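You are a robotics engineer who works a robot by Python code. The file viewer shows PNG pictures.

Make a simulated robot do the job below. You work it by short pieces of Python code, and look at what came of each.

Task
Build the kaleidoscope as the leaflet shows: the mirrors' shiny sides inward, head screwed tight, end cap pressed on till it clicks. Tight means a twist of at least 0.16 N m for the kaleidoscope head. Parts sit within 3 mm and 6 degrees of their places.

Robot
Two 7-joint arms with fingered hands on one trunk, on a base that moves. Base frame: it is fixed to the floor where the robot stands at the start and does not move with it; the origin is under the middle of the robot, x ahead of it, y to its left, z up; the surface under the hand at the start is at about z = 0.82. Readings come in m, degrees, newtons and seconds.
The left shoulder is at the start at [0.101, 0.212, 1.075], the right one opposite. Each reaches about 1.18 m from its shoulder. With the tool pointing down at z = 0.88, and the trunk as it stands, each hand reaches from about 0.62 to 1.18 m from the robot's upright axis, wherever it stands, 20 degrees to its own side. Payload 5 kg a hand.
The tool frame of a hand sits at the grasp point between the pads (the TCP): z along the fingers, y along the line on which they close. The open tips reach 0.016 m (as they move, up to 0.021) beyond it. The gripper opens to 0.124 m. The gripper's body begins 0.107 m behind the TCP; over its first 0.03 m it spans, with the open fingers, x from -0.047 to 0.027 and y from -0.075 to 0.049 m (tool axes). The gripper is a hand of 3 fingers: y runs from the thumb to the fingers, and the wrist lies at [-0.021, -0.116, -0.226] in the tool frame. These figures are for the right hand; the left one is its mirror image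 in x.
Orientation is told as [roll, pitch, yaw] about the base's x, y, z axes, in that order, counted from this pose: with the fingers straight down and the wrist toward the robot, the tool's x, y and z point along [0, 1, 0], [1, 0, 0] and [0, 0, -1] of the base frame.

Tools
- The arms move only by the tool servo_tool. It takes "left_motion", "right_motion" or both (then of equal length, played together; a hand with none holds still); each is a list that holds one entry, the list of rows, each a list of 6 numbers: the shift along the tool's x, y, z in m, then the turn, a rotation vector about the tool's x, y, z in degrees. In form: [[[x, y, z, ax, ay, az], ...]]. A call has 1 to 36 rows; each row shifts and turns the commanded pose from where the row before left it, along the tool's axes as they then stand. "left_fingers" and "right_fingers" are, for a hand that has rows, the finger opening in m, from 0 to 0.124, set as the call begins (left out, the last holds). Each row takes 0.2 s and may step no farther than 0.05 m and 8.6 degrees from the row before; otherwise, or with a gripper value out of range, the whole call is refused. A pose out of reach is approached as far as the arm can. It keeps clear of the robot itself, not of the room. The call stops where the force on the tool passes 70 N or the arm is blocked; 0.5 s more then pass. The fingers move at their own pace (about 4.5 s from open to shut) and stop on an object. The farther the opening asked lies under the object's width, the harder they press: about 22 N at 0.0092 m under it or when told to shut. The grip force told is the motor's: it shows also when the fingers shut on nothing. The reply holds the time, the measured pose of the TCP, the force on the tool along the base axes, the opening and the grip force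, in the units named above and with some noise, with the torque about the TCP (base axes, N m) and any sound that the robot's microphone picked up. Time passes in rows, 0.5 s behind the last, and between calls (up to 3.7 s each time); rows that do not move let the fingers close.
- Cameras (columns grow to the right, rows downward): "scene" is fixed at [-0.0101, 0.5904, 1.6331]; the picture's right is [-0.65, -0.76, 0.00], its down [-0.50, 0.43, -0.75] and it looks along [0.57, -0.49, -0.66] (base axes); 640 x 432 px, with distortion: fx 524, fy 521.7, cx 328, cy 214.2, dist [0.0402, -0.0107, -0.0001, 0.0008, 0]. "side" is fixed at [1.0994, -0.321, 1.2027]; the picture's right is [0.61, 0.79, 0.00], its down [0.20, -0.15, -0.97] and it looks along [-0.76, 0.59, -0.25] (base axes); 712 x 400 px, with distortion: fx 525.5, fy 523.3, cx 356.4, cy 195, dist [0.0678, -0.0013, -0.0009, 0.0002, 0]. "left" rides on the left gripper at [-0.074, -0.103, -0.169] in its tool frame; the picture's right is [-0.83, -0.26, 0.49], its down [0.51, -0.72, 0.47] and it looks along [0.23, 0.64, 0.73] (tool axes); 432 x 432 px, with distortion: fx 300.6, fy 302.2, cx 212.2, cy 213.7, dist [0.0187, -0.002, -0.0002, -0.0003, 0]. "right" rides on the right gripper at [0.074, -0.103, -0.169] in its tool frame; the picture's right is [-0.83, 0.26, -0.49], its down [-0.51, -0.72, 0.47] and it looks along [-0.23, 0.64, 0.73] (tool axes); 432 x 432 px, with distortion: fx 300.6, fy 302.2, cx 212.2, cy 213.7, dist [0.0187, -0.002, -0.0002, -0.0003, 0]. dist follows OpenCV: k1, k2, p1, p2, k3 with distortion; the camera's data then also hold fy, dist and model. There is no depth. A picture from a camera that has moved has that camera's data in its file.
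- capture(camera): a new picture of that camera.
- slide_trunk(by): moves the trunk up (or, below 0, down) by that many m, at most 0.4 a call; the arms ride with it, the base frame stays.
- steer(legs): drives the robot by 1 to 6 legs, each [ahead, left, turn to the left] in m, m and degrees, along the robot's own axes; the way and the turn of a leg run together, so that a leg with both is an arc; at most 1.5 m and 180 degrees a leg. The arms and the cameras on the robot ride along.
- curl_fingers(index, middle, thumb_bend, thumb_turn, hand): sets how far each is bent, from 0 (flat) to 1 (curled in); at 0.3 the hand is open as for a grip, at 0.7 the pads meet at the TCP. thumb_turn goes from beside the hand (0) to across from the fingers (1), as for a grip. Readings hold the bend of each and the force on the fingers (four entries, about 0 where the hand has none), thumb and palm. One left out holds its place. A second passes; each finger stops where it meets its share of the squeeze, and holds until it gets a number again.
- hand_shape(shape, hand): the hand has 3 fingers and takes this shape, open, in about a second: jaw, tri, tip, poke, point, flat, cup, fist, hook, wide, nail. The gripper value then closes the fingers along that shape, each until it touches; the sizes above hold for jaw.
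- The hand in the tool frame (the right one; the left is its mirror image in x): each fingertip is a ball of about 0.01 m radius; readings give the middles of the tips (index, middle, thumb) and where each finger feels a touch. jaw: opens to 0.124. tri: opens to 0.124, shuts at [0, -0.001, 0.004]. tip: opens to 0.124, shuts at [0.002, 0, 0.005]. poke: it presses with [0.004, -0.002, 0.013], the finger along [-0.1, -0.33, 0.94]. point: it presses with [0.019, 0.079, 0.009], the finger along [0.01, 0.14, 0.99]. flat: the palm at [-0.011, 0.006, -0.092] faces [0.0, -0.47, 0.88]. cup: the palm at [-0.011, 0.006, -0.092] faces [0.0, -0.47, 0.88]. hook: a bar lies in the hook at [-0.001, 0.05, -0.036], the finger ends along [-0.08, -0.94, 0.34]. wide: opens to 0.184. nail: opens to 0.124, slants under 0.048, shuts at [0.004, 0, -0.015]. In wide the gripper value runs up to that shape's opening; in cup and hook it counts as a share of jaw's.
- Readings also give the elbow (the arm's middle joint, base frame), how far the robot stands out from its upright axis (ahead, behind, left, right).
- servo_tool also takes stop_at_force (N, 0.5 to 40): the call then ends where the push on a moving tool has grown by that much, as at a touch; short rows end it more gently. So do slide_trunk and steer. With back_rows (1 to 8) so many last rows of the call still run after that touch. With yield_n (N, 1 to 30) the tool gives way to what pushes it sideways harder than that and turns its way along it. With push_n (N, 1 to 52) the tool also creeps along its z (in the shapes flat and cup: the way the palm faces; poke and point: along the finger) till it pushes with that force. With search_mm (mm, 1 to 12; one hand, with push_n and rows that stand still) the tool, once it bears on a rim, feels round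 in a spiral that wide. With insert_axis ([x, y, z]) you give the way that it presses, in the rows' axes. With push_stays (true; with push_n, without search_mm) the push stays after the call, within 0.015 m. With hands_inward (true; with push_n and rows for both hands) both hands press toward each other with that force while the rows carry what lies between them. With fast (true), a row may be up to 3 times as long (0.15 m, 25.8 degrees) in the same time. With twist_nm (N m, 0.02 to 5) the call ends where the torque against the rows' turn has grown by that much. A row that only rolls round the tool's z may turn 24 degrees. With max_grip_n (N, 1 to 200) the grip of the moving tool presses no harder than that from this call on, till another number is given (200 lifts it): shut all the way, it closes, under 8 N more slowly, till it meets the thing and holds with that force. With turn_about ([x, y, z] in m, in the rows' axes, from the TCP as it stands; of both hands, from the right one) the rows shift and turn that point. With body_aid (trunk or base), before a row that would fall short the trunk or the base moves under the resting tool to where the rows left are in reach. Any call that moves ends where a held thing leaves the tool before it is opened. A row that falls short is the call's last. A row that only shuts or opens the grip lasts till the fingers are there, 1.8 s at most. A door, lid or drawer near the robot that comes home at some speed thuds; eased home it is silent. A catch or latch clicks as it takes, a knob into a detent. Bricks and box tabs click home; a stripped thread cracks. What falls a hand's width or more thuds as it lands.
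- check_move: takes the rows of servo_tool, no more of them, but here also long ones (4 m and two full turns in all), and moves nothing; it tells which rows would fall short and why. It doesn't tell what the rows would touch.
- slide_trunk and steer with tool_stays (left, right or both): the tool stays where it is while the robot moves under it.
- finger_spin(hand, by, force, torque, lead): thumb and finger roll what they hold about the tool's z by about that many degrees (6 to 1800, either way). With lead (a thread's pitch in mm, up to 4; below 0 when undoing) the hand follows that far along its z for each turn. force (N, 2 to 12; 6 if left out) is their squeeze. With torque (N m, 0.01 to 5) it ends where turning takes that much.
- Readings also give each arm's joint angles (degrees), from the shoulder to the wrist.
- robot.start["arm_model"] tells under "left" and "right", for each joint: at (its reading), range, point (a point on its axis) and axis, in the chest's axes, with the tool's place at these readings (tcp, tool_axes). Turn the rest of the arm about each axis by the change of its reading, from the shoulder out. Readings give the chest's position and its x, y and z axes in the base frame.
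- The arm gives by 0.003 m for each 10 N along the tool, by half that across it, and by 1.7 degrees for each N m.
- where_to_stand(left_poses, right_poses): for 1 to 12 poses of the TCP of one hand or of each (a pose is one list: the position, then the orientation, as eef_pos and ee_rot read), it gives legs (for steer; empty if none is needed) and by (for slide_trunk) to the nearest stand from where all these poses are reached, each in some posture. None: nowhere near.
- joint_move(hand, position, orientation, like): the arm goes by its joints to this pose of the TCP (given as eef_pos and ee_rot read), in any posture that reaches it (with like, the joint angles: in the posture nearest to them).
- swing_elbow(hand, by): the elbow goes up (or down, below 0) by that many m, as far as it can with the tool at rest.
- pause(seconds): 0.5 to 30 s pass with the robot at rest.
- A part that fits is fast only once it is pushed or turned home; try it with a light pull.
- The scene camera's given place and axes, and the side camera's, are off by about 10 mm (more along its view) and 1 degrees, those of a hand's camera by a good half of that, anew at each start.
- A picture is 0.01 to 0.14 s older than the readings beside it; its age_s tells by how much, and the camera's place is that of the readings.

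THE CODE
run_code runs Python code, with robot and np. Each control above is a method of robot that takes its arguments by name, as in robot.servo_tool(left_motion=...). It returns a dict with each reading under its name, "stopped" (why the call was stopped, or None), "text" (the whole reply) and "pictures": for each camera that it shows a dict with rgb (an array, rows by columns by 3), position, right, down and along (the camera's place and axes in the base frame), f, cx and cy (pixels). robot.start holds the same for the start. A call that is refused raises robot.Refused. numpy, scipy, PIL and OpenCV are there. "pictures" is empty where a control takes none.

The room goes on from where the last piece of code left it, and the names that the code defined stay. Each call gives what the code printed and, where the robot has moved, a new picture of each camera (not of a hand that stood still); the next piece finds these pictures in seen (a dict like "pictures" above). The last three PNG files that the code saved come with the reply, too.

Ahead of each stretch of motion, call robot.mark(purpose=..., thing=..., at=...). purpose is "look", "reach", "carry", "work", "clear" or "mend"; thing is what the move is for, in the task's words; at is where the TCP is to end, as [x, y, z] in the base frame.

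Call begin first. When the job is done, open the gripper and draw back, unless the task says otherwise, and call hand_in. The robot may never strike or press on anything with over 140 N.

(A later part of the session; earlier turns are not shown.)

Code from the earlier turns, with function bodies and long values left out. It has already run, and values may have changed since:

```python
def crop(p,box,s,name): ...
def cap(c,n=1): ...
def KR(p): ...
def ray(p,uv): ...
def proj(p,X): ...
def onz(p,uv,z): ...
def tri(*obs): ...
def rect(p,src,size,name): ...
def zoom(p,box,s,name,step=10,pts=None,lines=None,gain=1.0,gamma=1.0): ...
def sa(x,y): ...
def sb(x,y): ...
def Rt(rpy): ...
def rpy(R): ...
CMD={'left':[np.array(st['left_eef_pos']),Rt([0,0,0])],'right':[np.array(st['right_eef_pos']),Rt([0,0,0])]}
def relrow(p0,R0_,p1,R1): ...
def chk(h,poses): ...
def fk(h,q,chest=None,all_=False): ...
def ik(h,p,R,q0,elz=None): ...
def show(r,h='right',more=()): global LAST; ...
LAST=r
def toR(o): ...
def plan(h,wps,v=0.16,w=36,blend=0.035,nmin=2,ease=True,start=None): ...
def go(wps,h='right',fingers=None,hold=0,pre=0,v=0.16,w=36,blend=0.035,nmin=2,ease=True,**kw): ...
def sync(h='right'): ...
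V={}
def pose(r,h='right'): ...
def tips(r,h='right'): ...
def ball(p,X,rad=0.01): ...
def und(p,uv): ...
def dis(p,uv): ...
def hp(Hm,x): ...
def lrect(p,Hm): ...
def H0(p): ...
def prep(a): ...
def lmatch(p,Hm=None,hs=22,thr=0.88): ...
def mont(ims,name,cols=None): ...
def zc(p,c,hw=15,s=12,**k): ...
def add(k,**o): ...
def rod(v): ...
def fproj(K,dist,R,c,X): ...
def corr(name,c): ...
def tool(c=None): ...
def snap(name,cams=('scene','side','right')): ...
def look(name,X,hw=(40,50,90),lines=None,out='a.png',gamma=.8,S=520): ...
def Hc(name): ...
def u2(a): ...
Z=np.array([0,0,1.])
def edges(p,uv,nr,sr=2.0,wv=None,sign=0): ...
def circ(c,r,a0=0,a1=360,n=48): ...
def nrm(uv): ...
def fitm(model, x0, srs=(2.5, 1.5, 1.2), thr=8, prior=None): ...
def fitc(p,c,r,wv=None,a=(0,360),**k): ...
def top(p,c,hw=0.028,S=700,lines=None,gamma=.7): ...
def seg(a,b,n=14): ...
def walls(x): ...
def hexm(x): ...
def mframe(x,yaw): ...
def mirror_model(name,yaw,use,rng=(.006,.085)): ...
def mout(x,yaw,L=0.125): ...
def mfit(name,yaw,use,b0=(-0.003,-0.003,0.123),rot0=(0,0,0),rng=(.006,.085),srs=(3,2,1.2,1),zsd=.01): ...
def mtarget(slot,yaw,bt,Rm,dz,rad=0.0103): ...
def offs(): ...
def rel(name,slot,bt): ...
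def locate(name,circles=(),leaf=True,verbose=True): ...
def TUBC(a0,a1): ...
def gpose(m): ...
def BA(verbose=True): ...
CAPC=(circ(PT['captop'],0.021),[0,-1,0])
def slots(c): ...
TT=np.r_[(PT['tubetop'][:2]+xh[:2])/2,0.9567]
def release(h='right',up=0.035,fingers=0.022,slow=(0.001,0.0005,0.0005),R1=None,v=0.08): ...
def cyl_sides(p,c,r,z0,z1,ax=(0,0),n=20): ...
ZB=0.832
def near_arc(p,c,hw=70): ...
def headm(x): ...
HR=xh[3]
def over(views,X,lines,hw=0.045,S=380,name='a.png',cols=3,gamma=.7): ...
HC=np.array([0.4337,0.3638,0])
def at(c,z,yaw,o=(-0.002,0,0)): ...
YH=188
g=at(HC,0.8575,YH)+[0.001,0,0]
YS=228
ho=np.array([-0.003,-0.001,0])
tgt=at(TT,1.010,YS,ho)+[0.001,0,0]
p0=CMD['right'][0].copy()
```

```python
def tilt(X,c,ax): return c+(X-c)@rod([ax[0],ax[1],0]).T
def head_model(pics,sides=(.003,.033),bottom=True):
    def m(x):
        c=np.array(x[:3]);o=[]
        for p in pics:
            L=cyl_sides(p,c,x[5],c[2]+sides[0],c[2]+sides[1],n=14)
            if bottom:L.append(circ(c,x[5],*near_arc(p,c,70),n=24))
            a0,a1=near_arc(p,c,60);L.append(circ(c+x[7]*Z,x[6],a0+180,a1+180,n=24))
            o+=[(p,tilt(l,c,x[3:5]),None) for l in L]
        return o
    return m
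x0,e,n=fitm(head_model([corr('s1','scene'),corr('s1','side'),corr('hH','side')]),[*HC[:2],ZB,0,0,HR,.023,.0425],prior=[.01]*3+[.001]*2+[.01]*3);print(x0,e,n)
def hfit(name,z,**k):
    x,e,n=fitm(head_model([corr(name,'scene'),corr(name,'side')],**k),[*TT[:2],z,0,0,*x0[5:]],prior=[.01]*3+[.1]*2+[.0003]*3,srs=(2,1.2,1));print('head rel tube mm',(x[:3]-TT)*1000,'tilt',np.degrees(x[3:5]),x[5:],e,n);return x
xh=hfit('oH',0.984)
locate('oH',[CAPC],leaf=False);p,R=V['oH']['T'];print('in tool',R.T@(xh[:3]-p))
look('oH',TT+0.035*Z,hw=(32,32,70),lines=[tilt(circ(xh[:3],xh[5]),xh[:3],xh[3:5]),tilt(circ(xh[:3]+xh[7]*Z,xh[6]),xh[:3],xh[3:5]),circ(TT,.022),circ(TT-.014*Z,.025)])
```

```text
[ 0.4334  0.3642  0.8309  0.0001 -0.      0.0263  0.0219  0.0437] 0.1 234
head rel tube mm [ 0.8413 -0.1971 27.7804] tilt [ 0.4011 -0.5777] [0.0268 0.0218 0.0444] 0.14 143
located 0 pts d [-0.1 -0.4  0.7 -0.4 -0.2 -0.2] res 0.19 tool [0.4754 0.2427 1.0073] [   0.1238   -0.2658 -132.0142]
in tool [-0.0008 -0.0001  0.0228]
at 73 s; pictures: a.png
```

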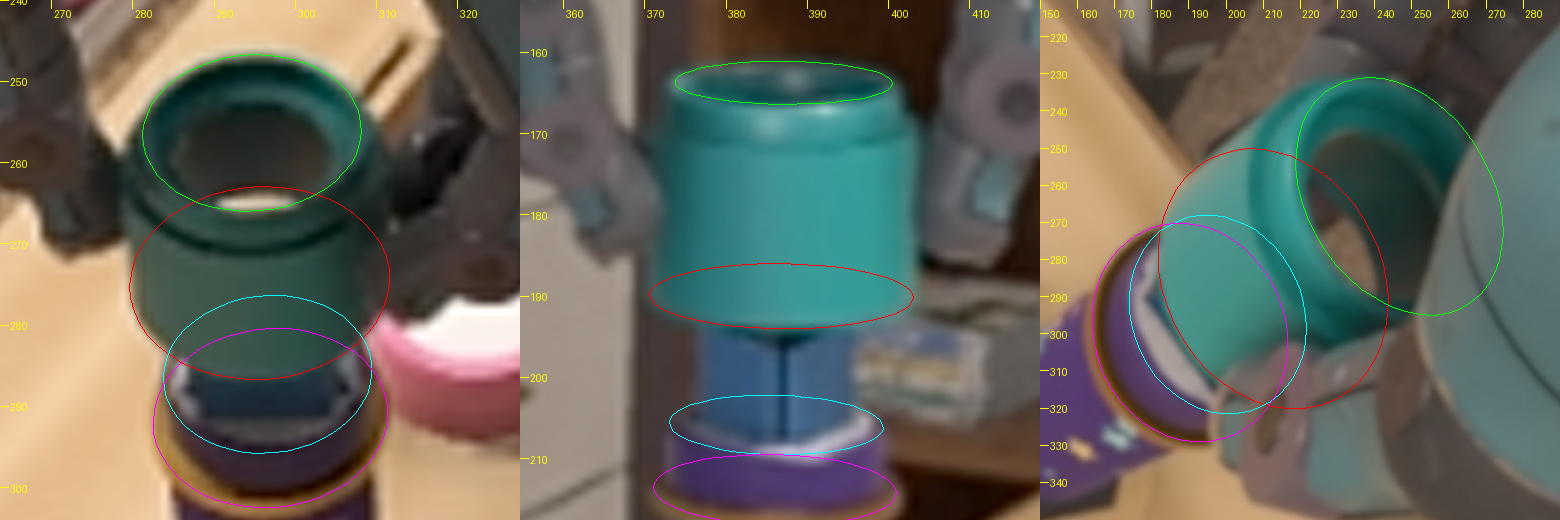

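```python
def rowsZ(R,ds,lat=(0,0,0),nl=2):
    return [[float(x) for x in list(R.T@(-d*Z+(np.array(lat)/nl if i<nl else 0)))+[0,0,0]] for i,d in enumerate(ds)]
p,R=CMD['right']
ds=[.003,.005,.005,.005,.004,.003]+[.0015]*11
r=robot.servo_tool(right_motion=[rowsZ(R,ds,(-0.0007,0.0001,0))],stop_at_force=3.0);show(r);sync()
snap('sH');xh=hfit('sH',LAST['right_eef_pos'][2]-0.024)
look('sH',TT+0.015*Z,hw=(32,32,70))
```

```text
t 76.7 stopped: stopped in row 15 (right hand): the force on the tool changed by as much as was asked; the commanded pose now lies on the row's line, as far along as the tool got
   right_eef_pos [0.474, 0.2424, 0.9755]
   right_ee_rot [0.1, -0.2, -131.9]
   right_contact_force [-0.3, 0.6, -0.1]
   right_ft_torque [-0.01, 0.0, 0.01]
   right_finger_gap 0.0469
   right_grasp_force 12.3
   right_shape jaw
   right_bend [0.56, 0.57, 0.55, 1.0]
   right_finger forces [7.5, 4.5, 0.0, 0.0, 12.4, 0.0]
   right_fingertips [[0.0091, 0.0319, 0.0052], [-0.0149, 0.0311, 0.0037], [0.0008, -0.0359, 0.0021]]
   right_touch [[0.0083, 0.0246, 0.0054], [-0.0137, 0.0244, 0.0042], [0.0009, -0.0265, 0.0025]]
   right_joint angles [114.9, -9.3, -94.9, 85.2, 117.0, -110.4, -129.4]
   right_elbow [0.5355, -0.0999, 1.2362]
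   right joints allow a turn about the tool's z of [300.0, -50.0]
   trunk travel left (down, up) [-0.445, 0.119]
   robot x, y, heading [0.0015, -0.0041, 0.3]
   chest position [0.0506, -0.0003, 1.2592]
   stopped in row 15 (right hand) the force on the tool changed by as much as was asked; the commanded pose now lies on the row's line, as far along as the tool got
tool [0.4741 0.2429 0.974 ] [   0.1401   -0.2462 -131.9718] err mm [ 0.1067  0.4751 -1.5377]
head rel tube mm [-0.3021 -0.0374 -7.5013] tilt [-2.1914 -2.4189] [0.0272 0.0229 0.0466] 0.11 142
at 77 s; pictures: scene, right, side, a.png
```

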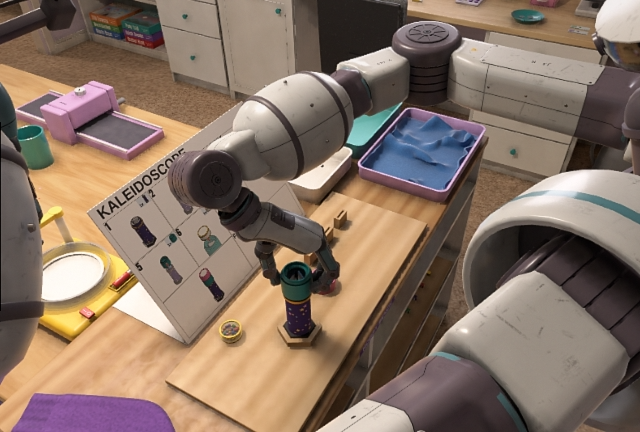

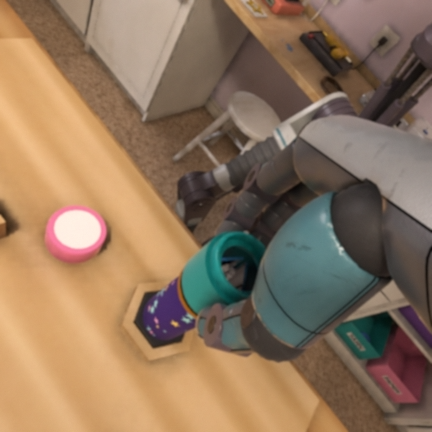

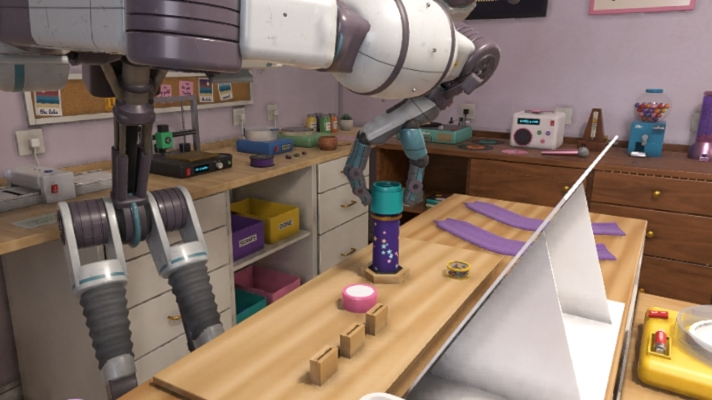

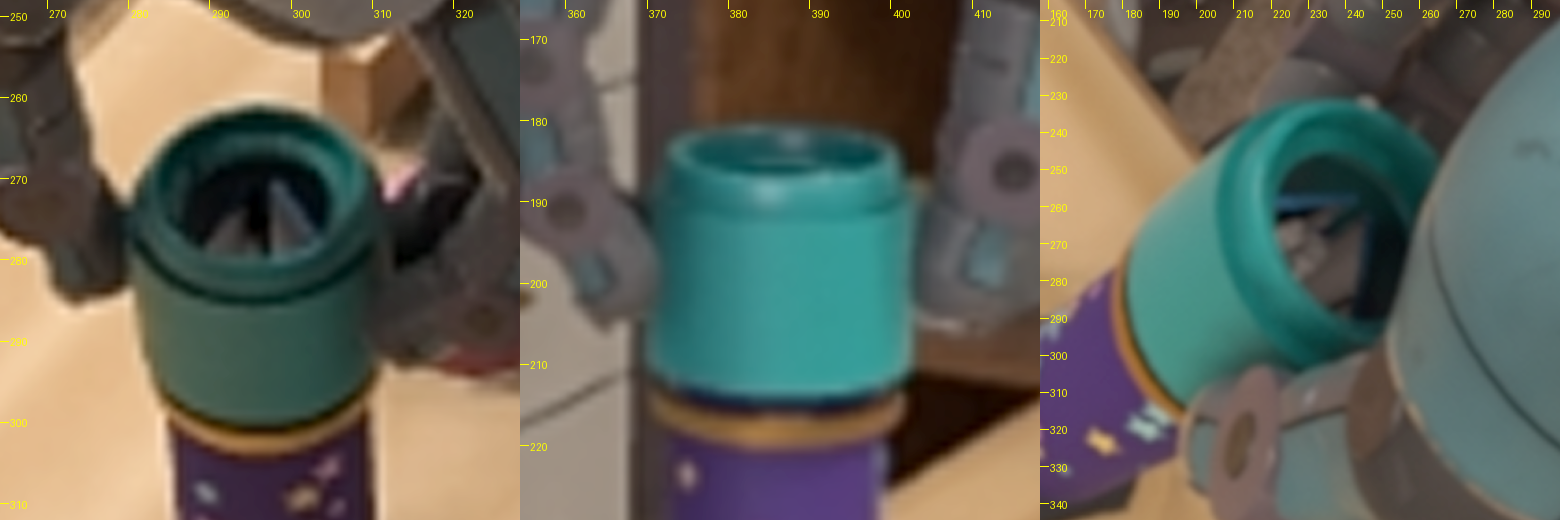

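```python
robot.mark(purpose='work',thing='kaleidoscope head',at=[0.474,0.243,0.971])
rows=[[0,0,0,0,0,a] for a in [3,6]+[8]*16]
r=robot.servo_tool(right_motion=[rows],push_n=4,twist_nm=0.15,turn_about=[-0.002,-0.0005,0.0]);show(r);sync()
snap('t1');look('t1',TT+0.015*Z,hw=(32,32,70))
```

```text
t 80.7 stopped: None
   right_eef_pos [0.4704, 0.2437, 0.9737]
   right_ee_rot [0.2, 0.0, 90.9]
   right_contact_force [0.5, 0.0, 3.3]
   right_ft_torque [0.11, 0.0, 0.02]
   right_finger_gap 0.0471
   right_grasp_force 11.8
   right_shape jaw
   right_bend [0.56, 0.57, 0.55, 1.0]
   right_finger forces [7.4, 5.1, 0.0, 0.0, 12.3, 0.0]
   right_fingertips [[0.0097, 0.0318, 0.0038], [-0.0149, 0.0311, 0.0037], [0.0003, -0.036, 0.0028]]
   right_touch [[0.0081, 0.0245, 0.0045], [-0.0137, 0.0241, 0.0041], [0.0007, -0.0272, 0.0028]]
   right_joint angles [115.4, 16.3, -95.9, 116.4, 79.2, -48.5, 12.5]
   right_elbow [0.535, -0.311, 1.242]
   right joints allow a turn about the tool's z of [150.0, -190.0]
   trunk travel left (down, up) [-0.445, 0.119]
   robot x, y, heading [0.0015, -0.0041, 0.3]
   chest position [0.0505, -0.0004, 1.2592]
tool [0.4713 0.2438 0.9721] [ 0.2969 -0.1031 90.8419] err mm [ 0.8984  0.0716 -1.5969]
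at 81 s; pictures: scene, right, side, a.png
```

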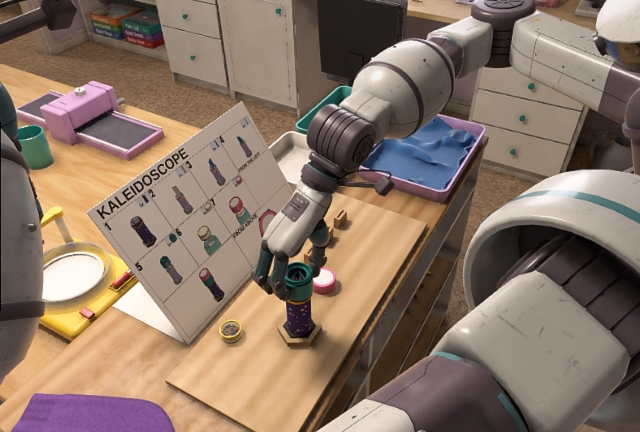

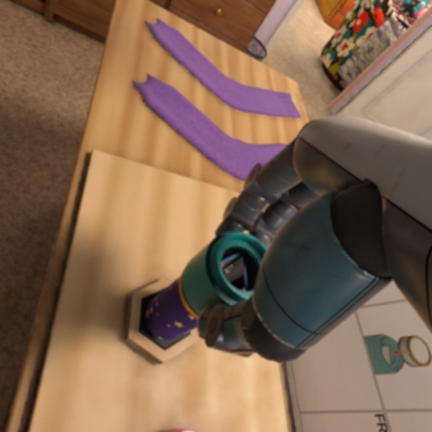

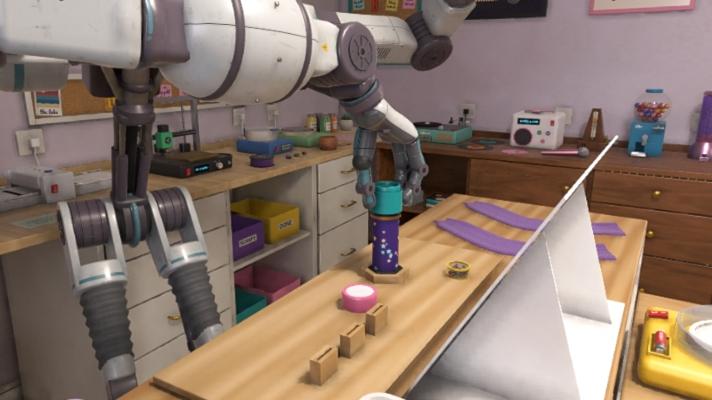

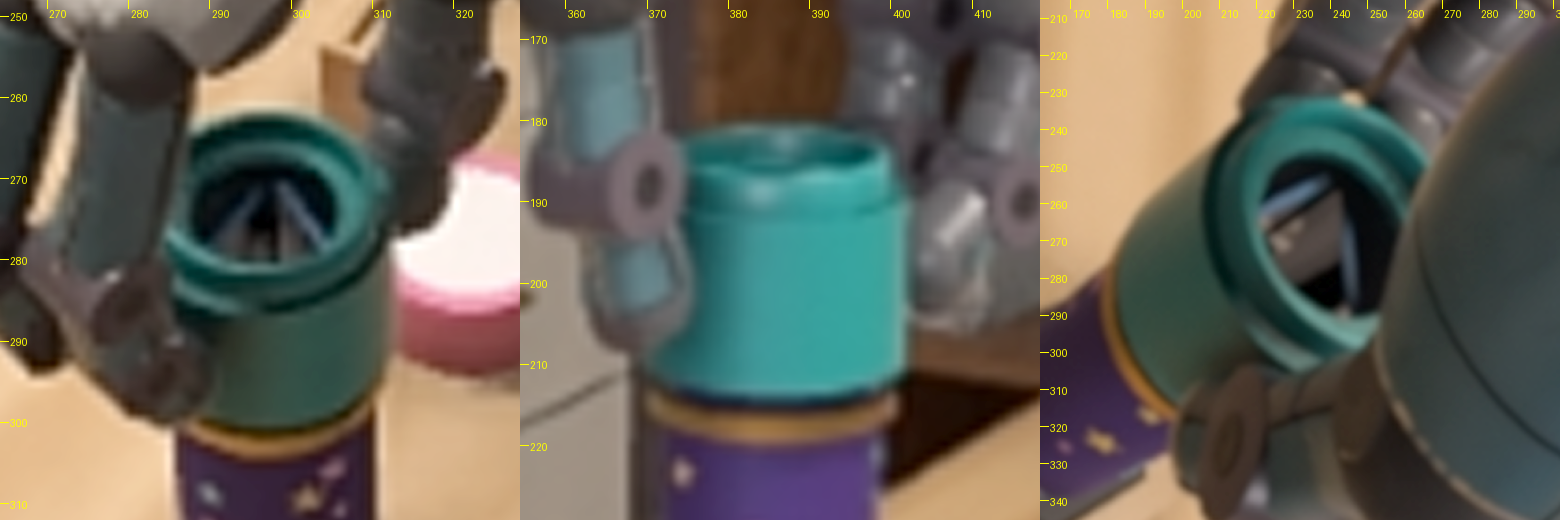

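```python
p,R=CMD['right']
rows=[[0,0,0,0,0,a] for a in [4]+[8]*18+[4]]
rows[0][:3]=[float(x) for x in R.T@np.array([0.0008,0.0007,0])]
print(robot.check_move(right_motion=[rows])['text'])
r=robot.servo_tool(right_motion=[rows],push_n=4,twist_nm=0.15,turn_about=[-0.002,-0.0005,0.0]);show(r);sync()
snap('t2');look('t2',TT+0.015*Z,hw=(32,32,70))
```

```text
every row is in reach
right fingertips at the last pose, as now bent (base frame): [[0.495, 0.22, 0.968], [0.474, 0.209, 0.968], [0.455, 0.275, 0.969]]
t 85.1 stopped: None
   right_eef_pos [0.4748, 0.2435, 0.9727]
   right_ee_rot [0.2, -0.2, -61.1]
   right_contact_force [-0.1, -1.5, 3.6]
   right_ft_torque [-0.08, -0.04, 0.03]
   right_finger_gap 0.0464
   right_grasp_force 12.3
   right_shape jaw
   right_bend [0.56, 0.56, 0.55, 1.0]
   right_finger forces [7.7, 5.0, 0.1, 0.0, 11.4, 0.0]
   right_fingertips [[0.0078, 0.0325, 0.0054], [-0.016, 0.0314, 0.0056], [0.0003, -0.0352, 0.0026]]
   right_touch [[0.0063, 0.0253, 0.0052], [-0.0135, 0.0244, 0.0051], [0.0002, -0.0269, 0.0022]]
   right_joint angles [120.2, -11.6, -99.2, 100.9, 87.2, -116.4, 172.5]
   right_elbow [0.5317, -0.0836, 1.2789]
   right joints allow a turn about the tool's z of [0.0, -150.0]
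   trunk travel left (down, up) [-0.445, 0.119]
   robot x, y, heading [0.0015, -0.0041, 0.3]
   chest position [0.0503, -0.0004, 1.2592]
tool [0.4761 0.2446 0.9722] [  0.2144  -0.315  -61.1005] err mm [ 1.3263  1.1341 -0.5088]
at 85 s; pictures: scene, right, side, a.png
```

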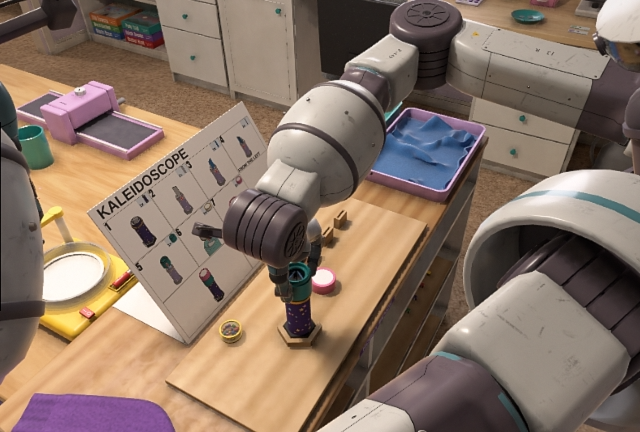

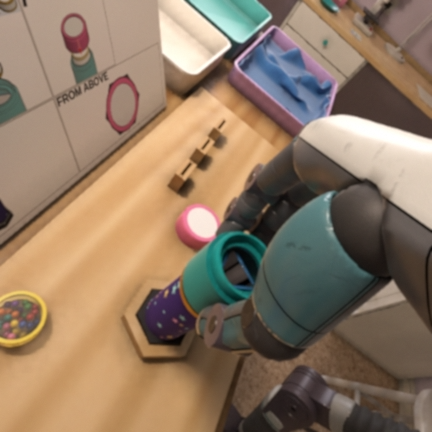

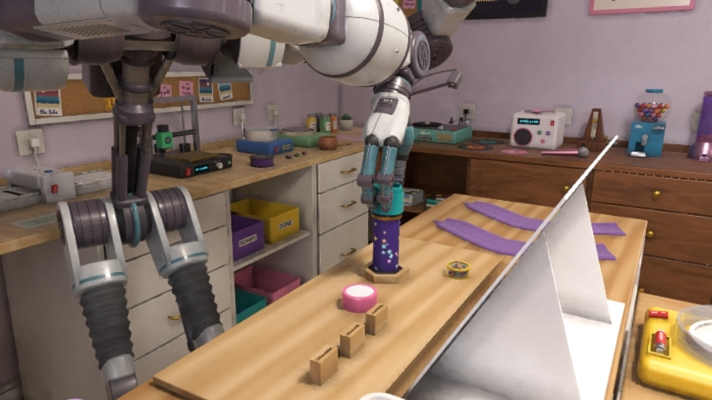

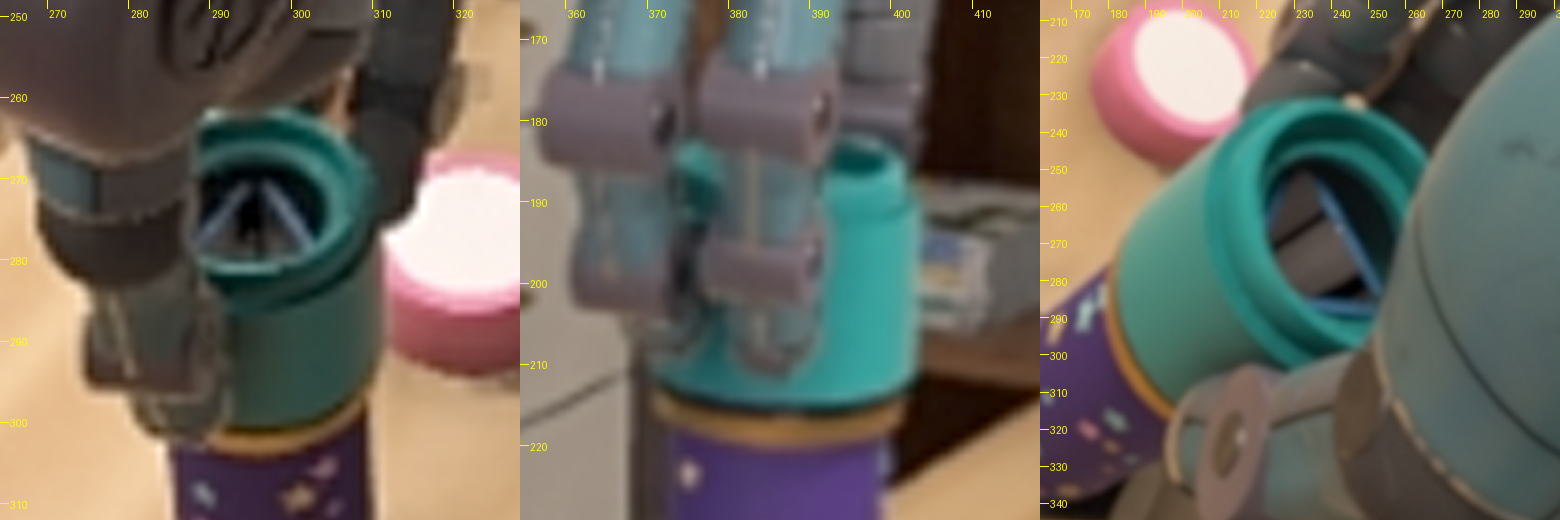

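```python
def gap(name,cols=(382,391)):
    a=V[name]['side']['flt'][208:226,cols[0]:cols[1]].mean(1);ys=np.arange(208,226)
    from scipy.interpolate import CubicSpline
    t=np.arange(211,223,.02);g=CubicSpline(ys,a[:,1])(t,1);rr=CubicSpline(ys,a[:,0])(t,1)
    hb=t[(t<216.6)][g[t<216.6].argmin()];rb=t[t>217][rr[t>217].argmin()];rt=t[t<218][rr[t<218].argmax()]
    print(name,'head bottom %.2f ring top %.2f ring bottom %.2f  diff mm %.2f'%(hb,rt,rb,(rb-hb)*1.72),a[4:12,1].round())
for n in ('sH','t1','t2'):gap(n)
mont([zc(V[n]['side'],(386,208),20,10) for n in ('gC','sH','t1','t2')],'a.png')
```

```text
sH head bottom 213.76 ring top 216.40 ring bottom 220.28  diff mm 11.21 [133. 126.  72.  30.  38.  75.  90.  89.]
t1 head bottom 213.74 ring top 216.32 ring bottom 219.58  diff mm 10.04 [138. 131.  72.  30.  40.  77.  90.  85.]
t2 head bottom 214.64 ring top 216.56 ring bottom 220.14  diff mm 9.46 [ 95. 102.  96.  52.  34.  65.  82.  80.]
at 85 s; pictures: a.png
```

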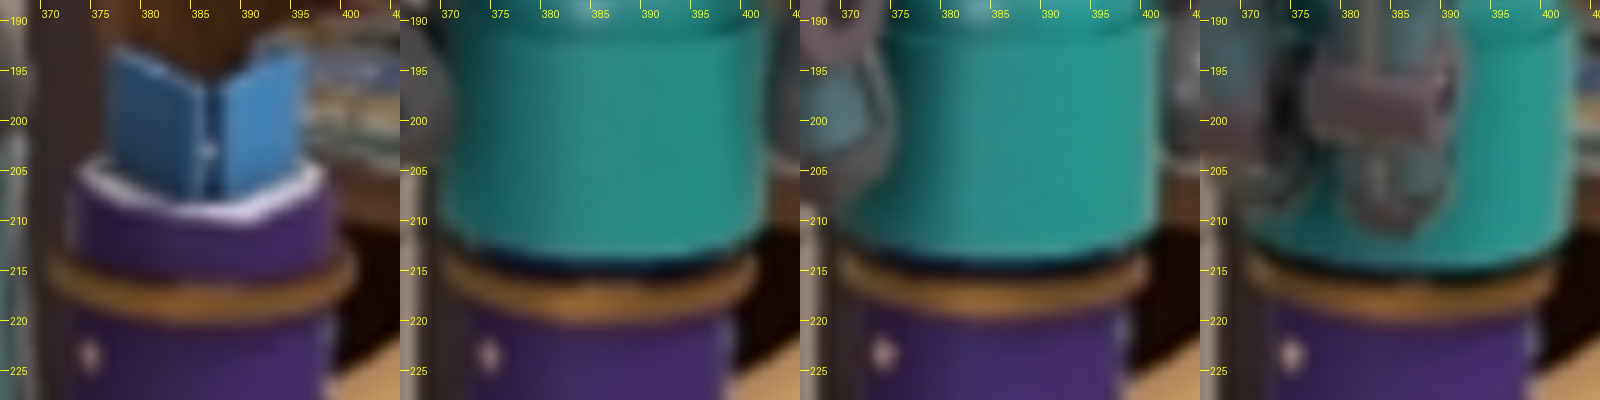

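```python
p,R=CMD['right'];p=(p+V['t2']['T'][0])/2
angs=[0,0,-3,-8]+[-13]*18
R1=R@rod([0,0,np.radians(sum(angs))]);Y2=200
tgt=at(TT,0.9725,Y2,(-0.0022,-0.0008,0))
rows=[[0,0,0,0,0,a] for a in angs]+plan('right',[(tgt,Y2)],start=(p,R1),ease=False,nmin=3)[0]
print(np.array(rows[-3:]));t=robot.check_move(right_motion=[rows])['text'];print(t)
assert 'every row' in t
robot.mark(purpose='reach',thing='kaleidoscope head',at=tgt.tolist())
r=robot.servo_tool(right_motion=[rows],right_fingers=0.074);CMD['right']=[tgt,Rt([0,0,Y2])];show(r)
snap('w1');locate('w1',[CAPC],leaf=False);gap('w1');look('w1',TT+0.015*Z,hw=(32,32,70),lines=[circ(TT*[1,1,0]+.948*Z,HR)])
```

```text
[[ 0.001   0.0006 -0.     -0.0835 -0.0445 -5.3665]
 [ 0.0009  0.0007 -0.     -0.0835 -0.0445 -5.3665]
 [ 0.0009  0.0007 -0.     -0.0835 -0.0445 -5.3665]]
every row is in reach
right fingertips at the last pose, as now bent (base frame): [[0.447, 0.222, 0.967], [0.44, 0.245, 0.967], [0.507, 0.253, 0.969]]
t 92.3 stopped: None
   right_eef_pos [0.474, 0.2409, 0.9729]
   right_ee_rot [-0.3, -0.2, -160.0]
   right_contact_force [-0.6, -0.5, 1.3]
   right_ft_torque [-0.01, 0.04, -0.03]
   right_finger_gap 0.0712
   right_grasp_force 0.2
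   right_shape jaw
   right_bend [0.46, 0.46, 0.47, 1.0]
   right_finger forces [0.0, 0.0, 0.0, 0.0, 0.1, 0.0]
   right_fingertips [[0.0082, 0.0463, 0.005], [-0.0157, 0.0475, 0.0052], [-0.0006, -0.0477, 0.0041]]
   right_joint angles [112.4, -4.1, -92.4, 86.0, 121.7, -99.6, -107.6]
   right_elbow [0.5413, -0.1439, 1.2188]
   right joints allow a turn about the tool's z of [260.0, -80.0]
   trunk travel left (down, up) [-0.444, 0.119]
   robot x, y, heading [0.0015, -0.0041, 0.3]
   chest position [0.0504, -0.0001, 1.2595]
tool [0.4735 0.2438 0.9722] [  -0.3259   -0.1973 -160.0314] err mm [-0.505   2.7984 -0.3201]
located 0 pts d [-1.   0.2  0.2  0.2  0.6  0. ] res 0.15 tool [0.474  0.2433 0.9714] [  -0.3039   -0.1677 -160.0203]
w1 head bottom 214.80 ring top 216.60 ring bottom 220.26  diff mm 9.39 [127. 127. 120.  73.  42.  69.  83.  82.]
at 92 s; pictures: scene, right, side, a.png
```

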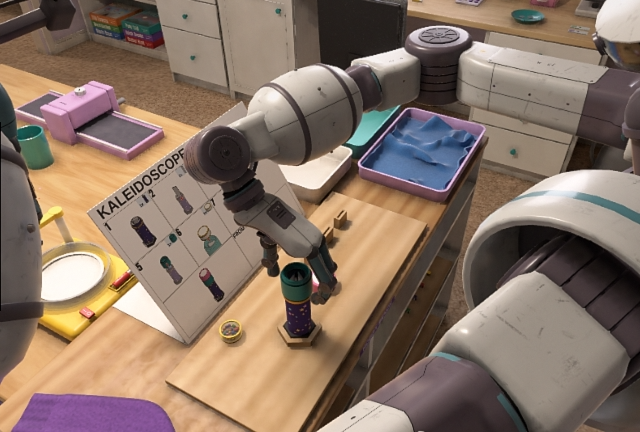

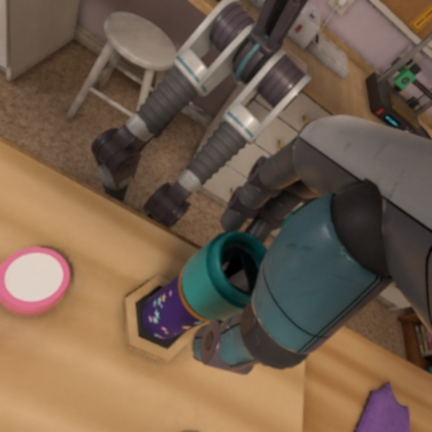

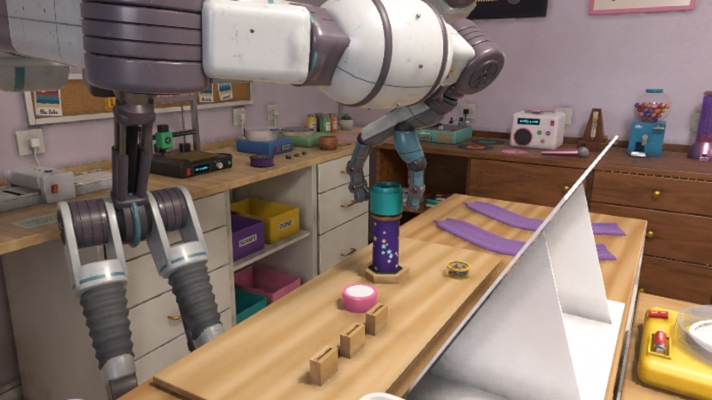

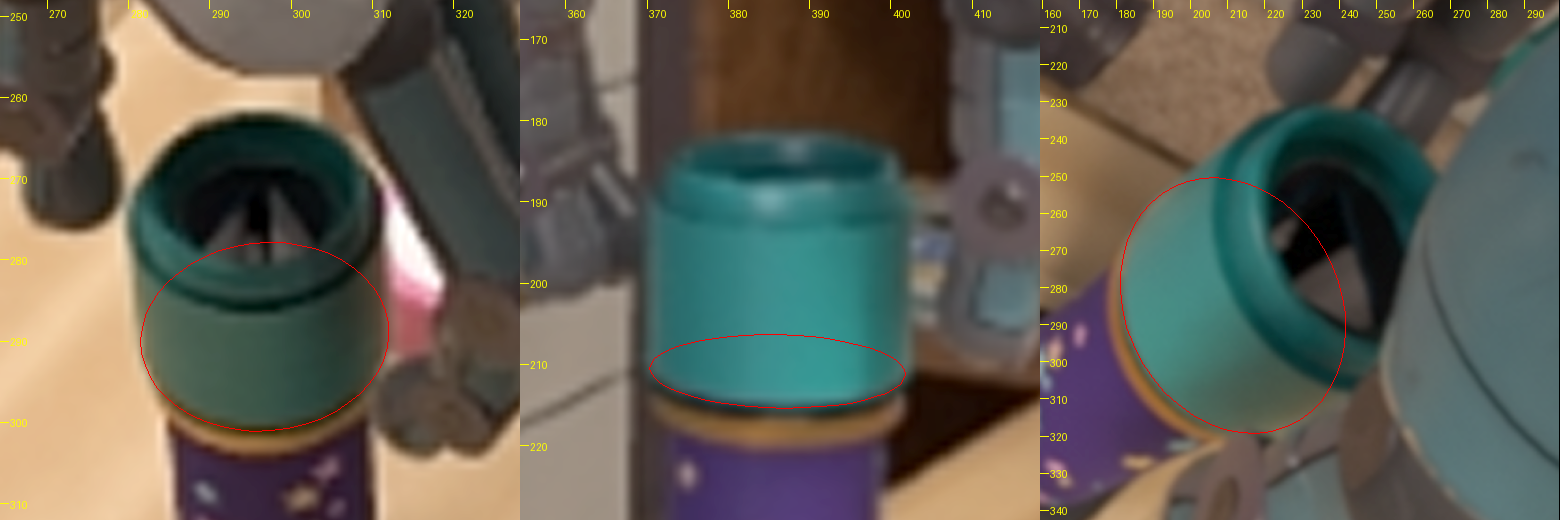

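```python
r=go([(CMD['right'][0]+[0,-0.0007,0],Y2)],fingers=0.0,hold=4,max_grip_n=10,ease=False)
assert r['right_grasp_force']>7
robot.mark(purpose='work',thing='kaleidoscope head',at=[0.474,0.243,0.971])
rows=[[0,0,0,0,0,a] for a in [3]+[6]*35]
r=robot.servo_tool(right_motion=[rows],push_n=4,twist_nm=0.15,turn_about=[-0.002,-0.0005,0.0]);show(r);sync()
snap('t3');gap('t3');look('t3',TT+0.015*Z,hw=(32,32,70))
```

```text
t 94.8 stopped: None
   right_eef_pos [0.4739, 0.2398, 0.9716]
   right_ee_rot [-0.3, -0.3, -160.1]
   right_contact_force [-0.6, 0.1, 0.4]
   right_mean force [-1.0, 0.1, 0.43]
   right_ft_torque [0.0, 0.03, 0.01]
   right_finger_gap 0.0446
   right_grasp_force 10.1
   right_shape jaw
   right_bend [0.56, 0.56, 0.55, 1.0]
   right_finger forces [6.6, 3.3, 0.0, 0.0, 9.1, 0.1]
   right_fingertips [[0.0087, 0.032, 0.0055], [-0.0162, 0.0305, 0.0056], [0.0001, -0.0349, 0.0038]]
   right_touch [[0.0071, 0.0249, 0.0044], [-0.0119, 0.0243, 0.0054], [-0.001, -0.027, 0.0029]]
   right_joint angles [112.4, -4.1, -92.4, 85.9, 121.8, -99.7, -107.5]
   right_elbow [0.5427, -0.1391, 1.2185]
   right joints allow a turn about the tool's z of [260.0, -80.0]
   trunk travel left (down, up) [-0.444, 0.119]
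   robot x, y, heading [0.0015, -0.0041, 0.3]
   chest position [0.0505, -0.0003, 1.2595]
   rows 6 cmd [0.474  0.2403 0.9725] [   0.    0. -160.] err mm [-0.0705 -0.5398 -0.9   ]
t 102.5 stopped: None
   right_eef_pos [0.4753, 0.2446, 0.9695]
   right_ee_rot [0.3, 0.3, -13.0]
   right_contact_force [2.0, 0.6, 5.4]
   right_ft_torque [-0.04, -0.1, 0.03]
   right_finger_gap 0.0443
   right_grasp_force 9.8
   right_shape jaw
   right_bend [0.56, 0.57, 0.55, 1.0]
   right_finger forces [7.2, 3.8, 0.0, 0.0, 9.3, 0.0]
   right_fingertips [[0.008, 0.031, 0.005], [-0.0152, 0.0299, 0.0053], [-0.0012, -0.0354, 0.0028]]
   right_touch [[0.0061, 0.0247, 0.0051], [-0.0118, 0.0242, 0.005], [-0.0011, -0.0273, 0.0032]]
   right_joint angles [106.9, -2.4, -90.9, 116.5, 51.4, -116.3, 123.6]
   right_elbow [0.5394, -0.156, 1.1735]
   right joints allow a turn about the tool's z of [60.0, -290.0]
   trunk travel left (down, up) [-0.444, 0.119]
   robot x, y, heading [0.0015, -0.0041, 0.3]
   chest position [0.0506, 0.0001, 1.2599]
tool [0.4749 0.244  0.9703] [  0.1946   0.2662 -12.9414] err mm [-0.369  -0.5999  0.7732]
t3 head bottom 215.32 ring top 216.72 ring bottom 220.28  diff mm 8.53 [78. 86. 87. 75. 48. 65. 82. 84.]
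at 102 s; pictures: scene, right, side, a.png
```

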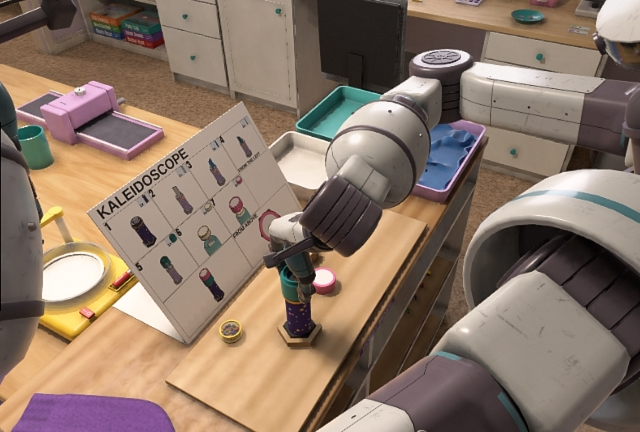

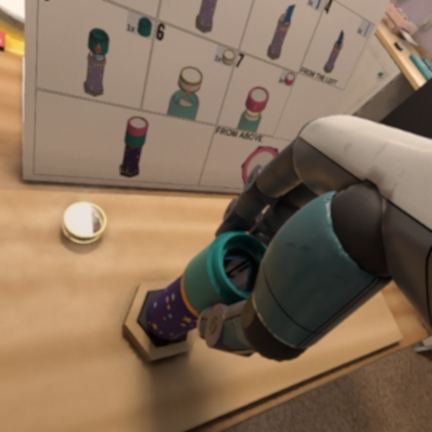

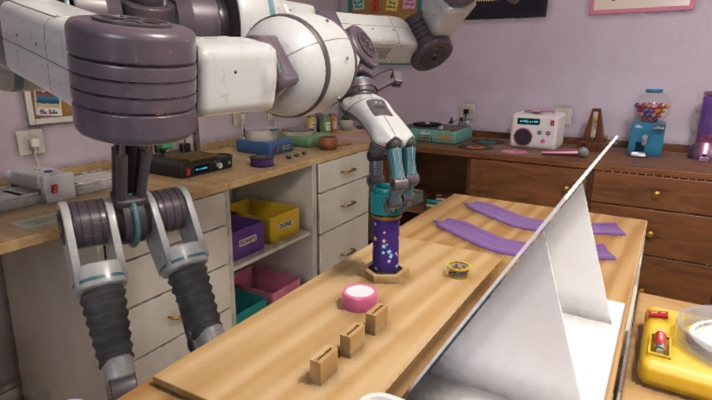

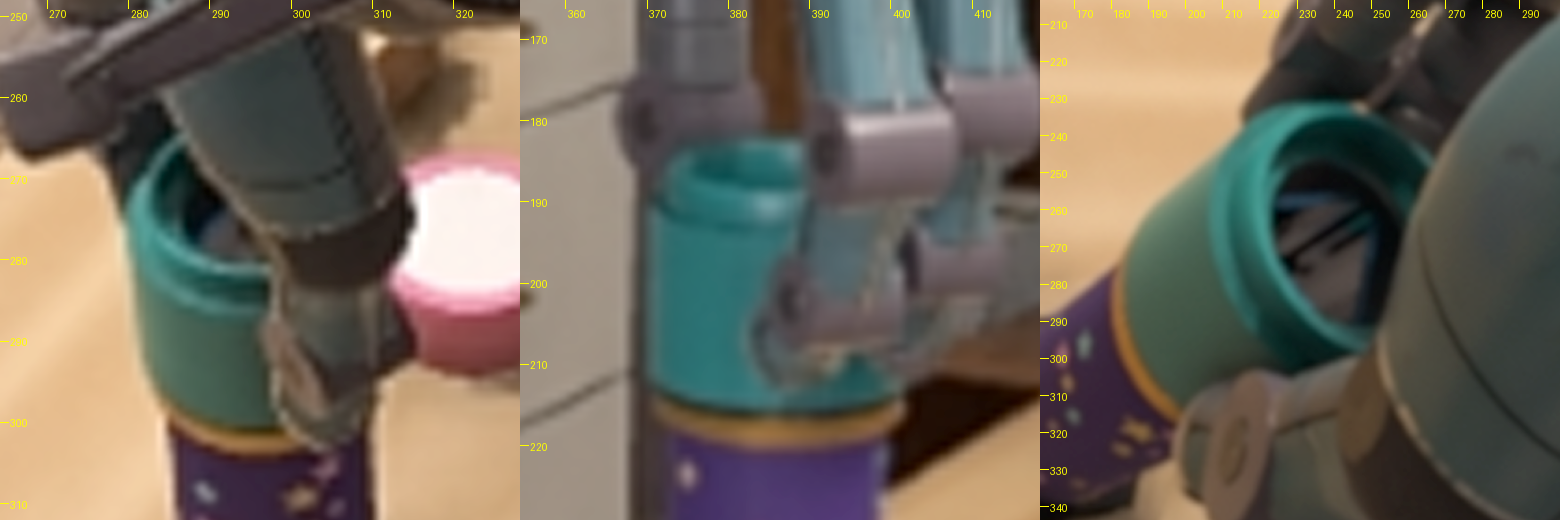

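```python
rows=[[0,0,0,0,0,4]]*12
t=robot.check_move(right_motion=[rows])['text'];print(t)
r=robot.servo_tool(right_motion=[rows],push_n=4,twist_nm=0.15,turn_about=[-0.002,-0.0005,0.0]);show(r);sync()
snap('t4');gap('t4');look('t4',TT+0.015*Z,hw=(32,32,70))
```

```text
every row is in reach
right fingertips at the last pose, as now bent (base frame): [[0.497, 0.221, 0.964], [0.476, 0.21, 0.964], [0.457, 0.275, 0.966]]
t 105.4 stopped: None
   right_eef_pos [0.4768, 0.2431, 0.9707]
   right_ee_rot [0.2, 0.0, -61.2]
   right_contact_force [-0.3, -1.4, 3.8]
   right_ft_torque [-0.02, 0.01, 0.04]
   right_finger_gap 0.0443
   right_grasp_force 9.7
   right_shape jaw
   right_bend [0.56, 0.57, 0.55, 1.0]
   right_finger forces [6.8, 3.9, 0.1, 0.1, 9.6, 0.0]
   right_fingertips [[0.008, 0.031, 0.005], [-0.0152, 0.0299, 0.0053], [-0.0012, -0.0354, 0.0028]]
   right_touch [[0.0056, 0.0237, 0.0044], [-0.0111, 0.0237, 0.0046], [-0.0012, -0.0272, 0.0032]]
   right_joint angles [119.7, -11.3, -99.1, 101.0, 86.7, -116.4, 172.5]
   right_elbow [0.5302, -0.0814, 1.274]
   right joints allow a turn about the tool's z of [0.0, -150.0]
   trunk travel left (down, up) [-0.444, 0.119]
   robot x, y, heading [0.0015, -0.0041, 0.3]
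   chest position [0.0506, 0.0, 1.2598]
tool [0.4766 0.2436 0.9704] [  0.2145  -0.0129 -61.0928] err mm [-0.188   0.5141 -0.2534]
t4 head bottom 215.40 ring top 216.76 ring bottom 220.26  diff mm 8.36 [ 74.  85. 101.  94.  65.  71.  83.  83.]
at 105 s; pictures: scene, right, side, a.png
```

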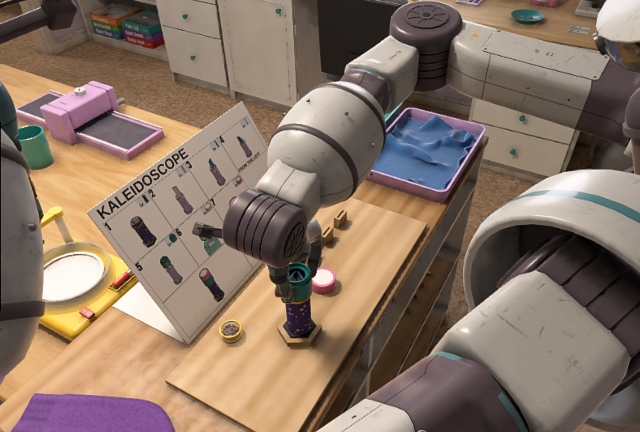

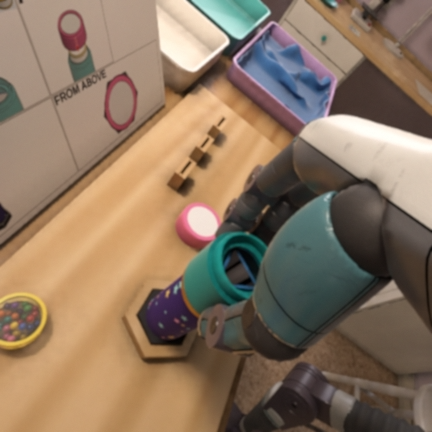

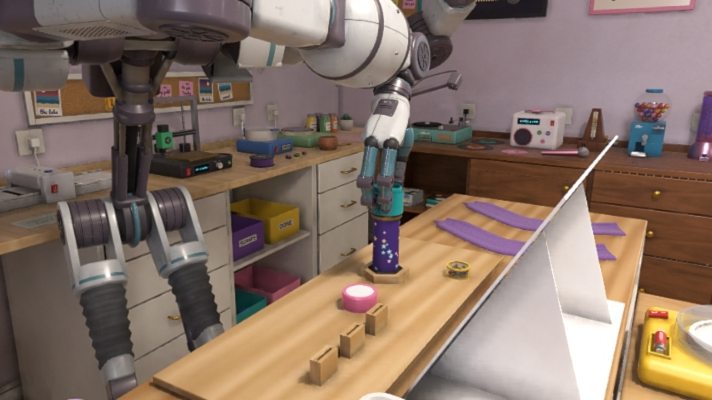

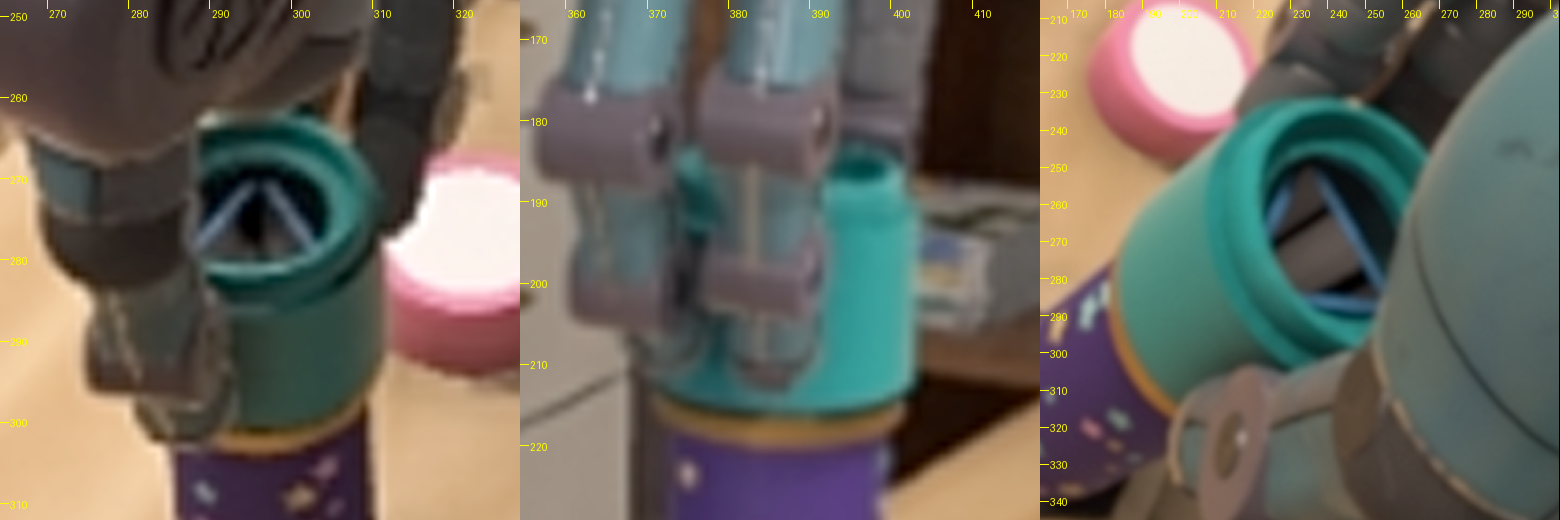

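```python
p,R=CMD['right'];p=(p+V['t4']['T'][0])/2
angs=[0,0,-3,-8]+[-13]*15
R1=R@rod([0,0,np.radians(sum(angs))]);Y3=160
tgt=at(TT,0.9705,Y3,(-0.0022,-0.0008,0))
rows=[[0,0,0,0,0,a] for a in angs]+plan('right',[(tgt,Y3)],start=(p,R1),ease=False,nmin=3)[0]
t=robot.check_move(right_motion=[rows])['text'];print(t)
assert 'every row' in t
robot.mark(purpose='reach',thing='kaleidoscope head',at=tgt.tolist())
r=robot.servo_tool(right_motion=[rows],right_fingers=0.074);CMD['right']=[tgt,Rt([0,0,Y3])];show(r)
snap('w2');locate('w2',[CAPC],leaf=False);gap('w2');look('w2',TT+0.015*Z,hw=(32,32,70),lines=[circ(TT*[1,1,0]+.946*Z,HR)],out='b.png')
d=(tgt-(V['w2']['T'][0]+np.array(r['right_eef_pos']))/2)*[1,1,0];print('trim',d);assert np.linalg.norm(d)<.004
r=go([(CMD['right'][0]+d,Y3)],fingers=0.0,hold=4,max_grip_n=10,ease=False)
assert r['right_grasp_force']>7
robot.mark(purpose='work',thing='kaleidoscope head',at=[0.474,0.243,0.970])
rows=[[0,0,0,0,0,a] for a in [3]+[5]*35]
r=robot.servo_tool(right_motion=[rows],push_n=4,twist_nm=0.15,turn_about=[-0.002,-0.0005,0.0]);show(r);sync()
snap('t5');gap('t5');look('t5',TT+0.015*Z,hw=(32,32,70))
```

```text
every row is in reach
right fingertips at the last pose, as now bent (base frame): [[0.44, 0.244, 0.964], [0.449, 0.266, 0.964], [0.506, 0.23, 0.966]]
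t 111.7 stopped: None
   right_eef_pos [0.4726, 0.2411, 0.9683]
   right_ee_rot [0.0, -0.4, 160.5]
   right_contact_force [0.2, -0.1, -0.5]
   right_ft_torque [0.01, 0.0, -0.04]
   right_finger_gap 0.073
   right_grasp_force 0.0
   right_shape jaw
   right_bend [0.46, 0.46, 0.47, 1.0]
   right_finger forces [0.0, 0.0, 0.0, 0.0, 0.1, 0.1]
   right_fingertips [[0.0079, 0.0469, 0.004], [-0.016, 0.047, 0.0057], [0.0008, -0.0478, 0.0045]]
   right_joint angles [111.6, 5.0, -91.9, 93.8, 121.5, -77.4, -76.3]
   right_elbow [0.5485, -0.215, 1.212]
   right joints allow a turn about the tool's z of [220.0, -120.0]
   trunk travel left (down, up) [-0.444, 0.119]
   robot x, y, heading [0.0015, -0.0041, 0.3]
   chest position [0.051, -0.0002, 1.2598]
tool [0.4741 0.2433 0.9679] [  0.0318  -0.4511 160.6441] err mm [ 1.6506  1.743  -2.6265]
located 0 pts d [-0.7 -1.   0.5 -0.9  0.3 -0.7] res 0.16 tool [0.4728 0.2426 0.9676] [  0.0815  -0.4934 160.6472]
w2 head bottom 215.38 ring top 216.72 ring bottom 220.28  diff mm 8.43 [ 99. 100. 100.  88.  61.  68.  79.  78.]
trim [-0.0002 -0.0003  0.    ]
t 114.5 stopped: None
   right_eef_pos [0.4722, 0.2407, 0.9684]
   right_ee_rot [0.2, -0.3, 160.3]
   right_contact_force [0.0, 0.7, -0.5]
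   right_mean force [0.12, 0.14, 0.01]
   right_ft_torque [-0.01, -0.07, -0.01]
   right_finger_gap 0.0442
   right_grasp_force 9.6
   right_shape jaw
   right_bend [0.56, 0.57, 0.55, 1.0]
   right_finger forces [4.8, 4.0, 0.0, 0.0, 9.1, 0.0]
   right_fingertips [[0.0089, 0.0313, 0.0044], [-0.0168, 0.0309, 0.0048], [0.0004, -0.036, 0.0038]]
   right_touch [[0.0053, 0.0238, 0.0051], [-0.0126, 0.0231, 0.0046], [0.0001, -0.0282, 0.0034]]
   right_joint angles [111.6, 5.1, -91.9, 94.1, 121.3, -77.1, -75.9]
   right_elbow [0.5476, -0.2202, 1.213]
   right joints allow a turn about the tool's z of [220.0, -120.0]
   trunk travel left (down, up) [-0.444, 0.119]
   robot x, y, heading [0.0015, -0.0041, 0.3]
   chest position [0.0511, 0.0001, 1.2598]
   rows 6 cmd [0.4722 0.2413 0.9705] [  0.   0. 160.] err mm [-0.0197 -0.632  -2.1   ]
t 122.1 stopped: None
   right_eef_pos [0.475, 0.2451, 0.967]
   right_ee_rot [0.1, 0.4, -18.0]
   right_contact_force [2.0, -1.3, 5.0]
   right_ft_torque [-0.04, -0.1, 0.04]
   right_finger_gap 0.0455
   right_grasp_force 10.1
   right_shape jaw
   right_bend [0.57, 0.58, 0.55, 1.0]
   right_finger forces [6.4, 5.4, 0.0, 0.0, 9.2, 0.0]
   right_fingertips [[0.0089, 0.0313, 0.0044], [-0.0151, 0.0287, 0.0045], [-0.0002, -0.0364, 0.0032]]
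   right_touch [[0.0058, 0.0242, 0.0047], [-0.0129, 0.0227, 0.0036], [-0.0002, -0.028, 0.0025]]
   right_joint angles [109.1, -3.7, -92.8, 114.9, 55.3, -116.3, 129.9]
   right_elbow [0.5393, -0.1471, 1.1903]
   right joints allow a turn about the tool's z of [40.0, -290.0]
   trunk travel left (down, up) [-0.444, 0.119]
   robot x, y, heading [0.0015, -0.0041, 0.3]
   chest position [0.0508, 0.0001, 1.2599]
tool [0.4752 0.2461 0.9653] [  0.1461   0.3707 -17.8402] err mm [ 0.2106  1.0219 -1.6502]
t5 head bottom 215.48 ring top 216.76 ring bottom 219.58  diff mm 7.05 [69. 69. 77. 80. 60. 66. 76. 73.]
at 122 s; pictures: scene, right, side, b.png, a.png
```

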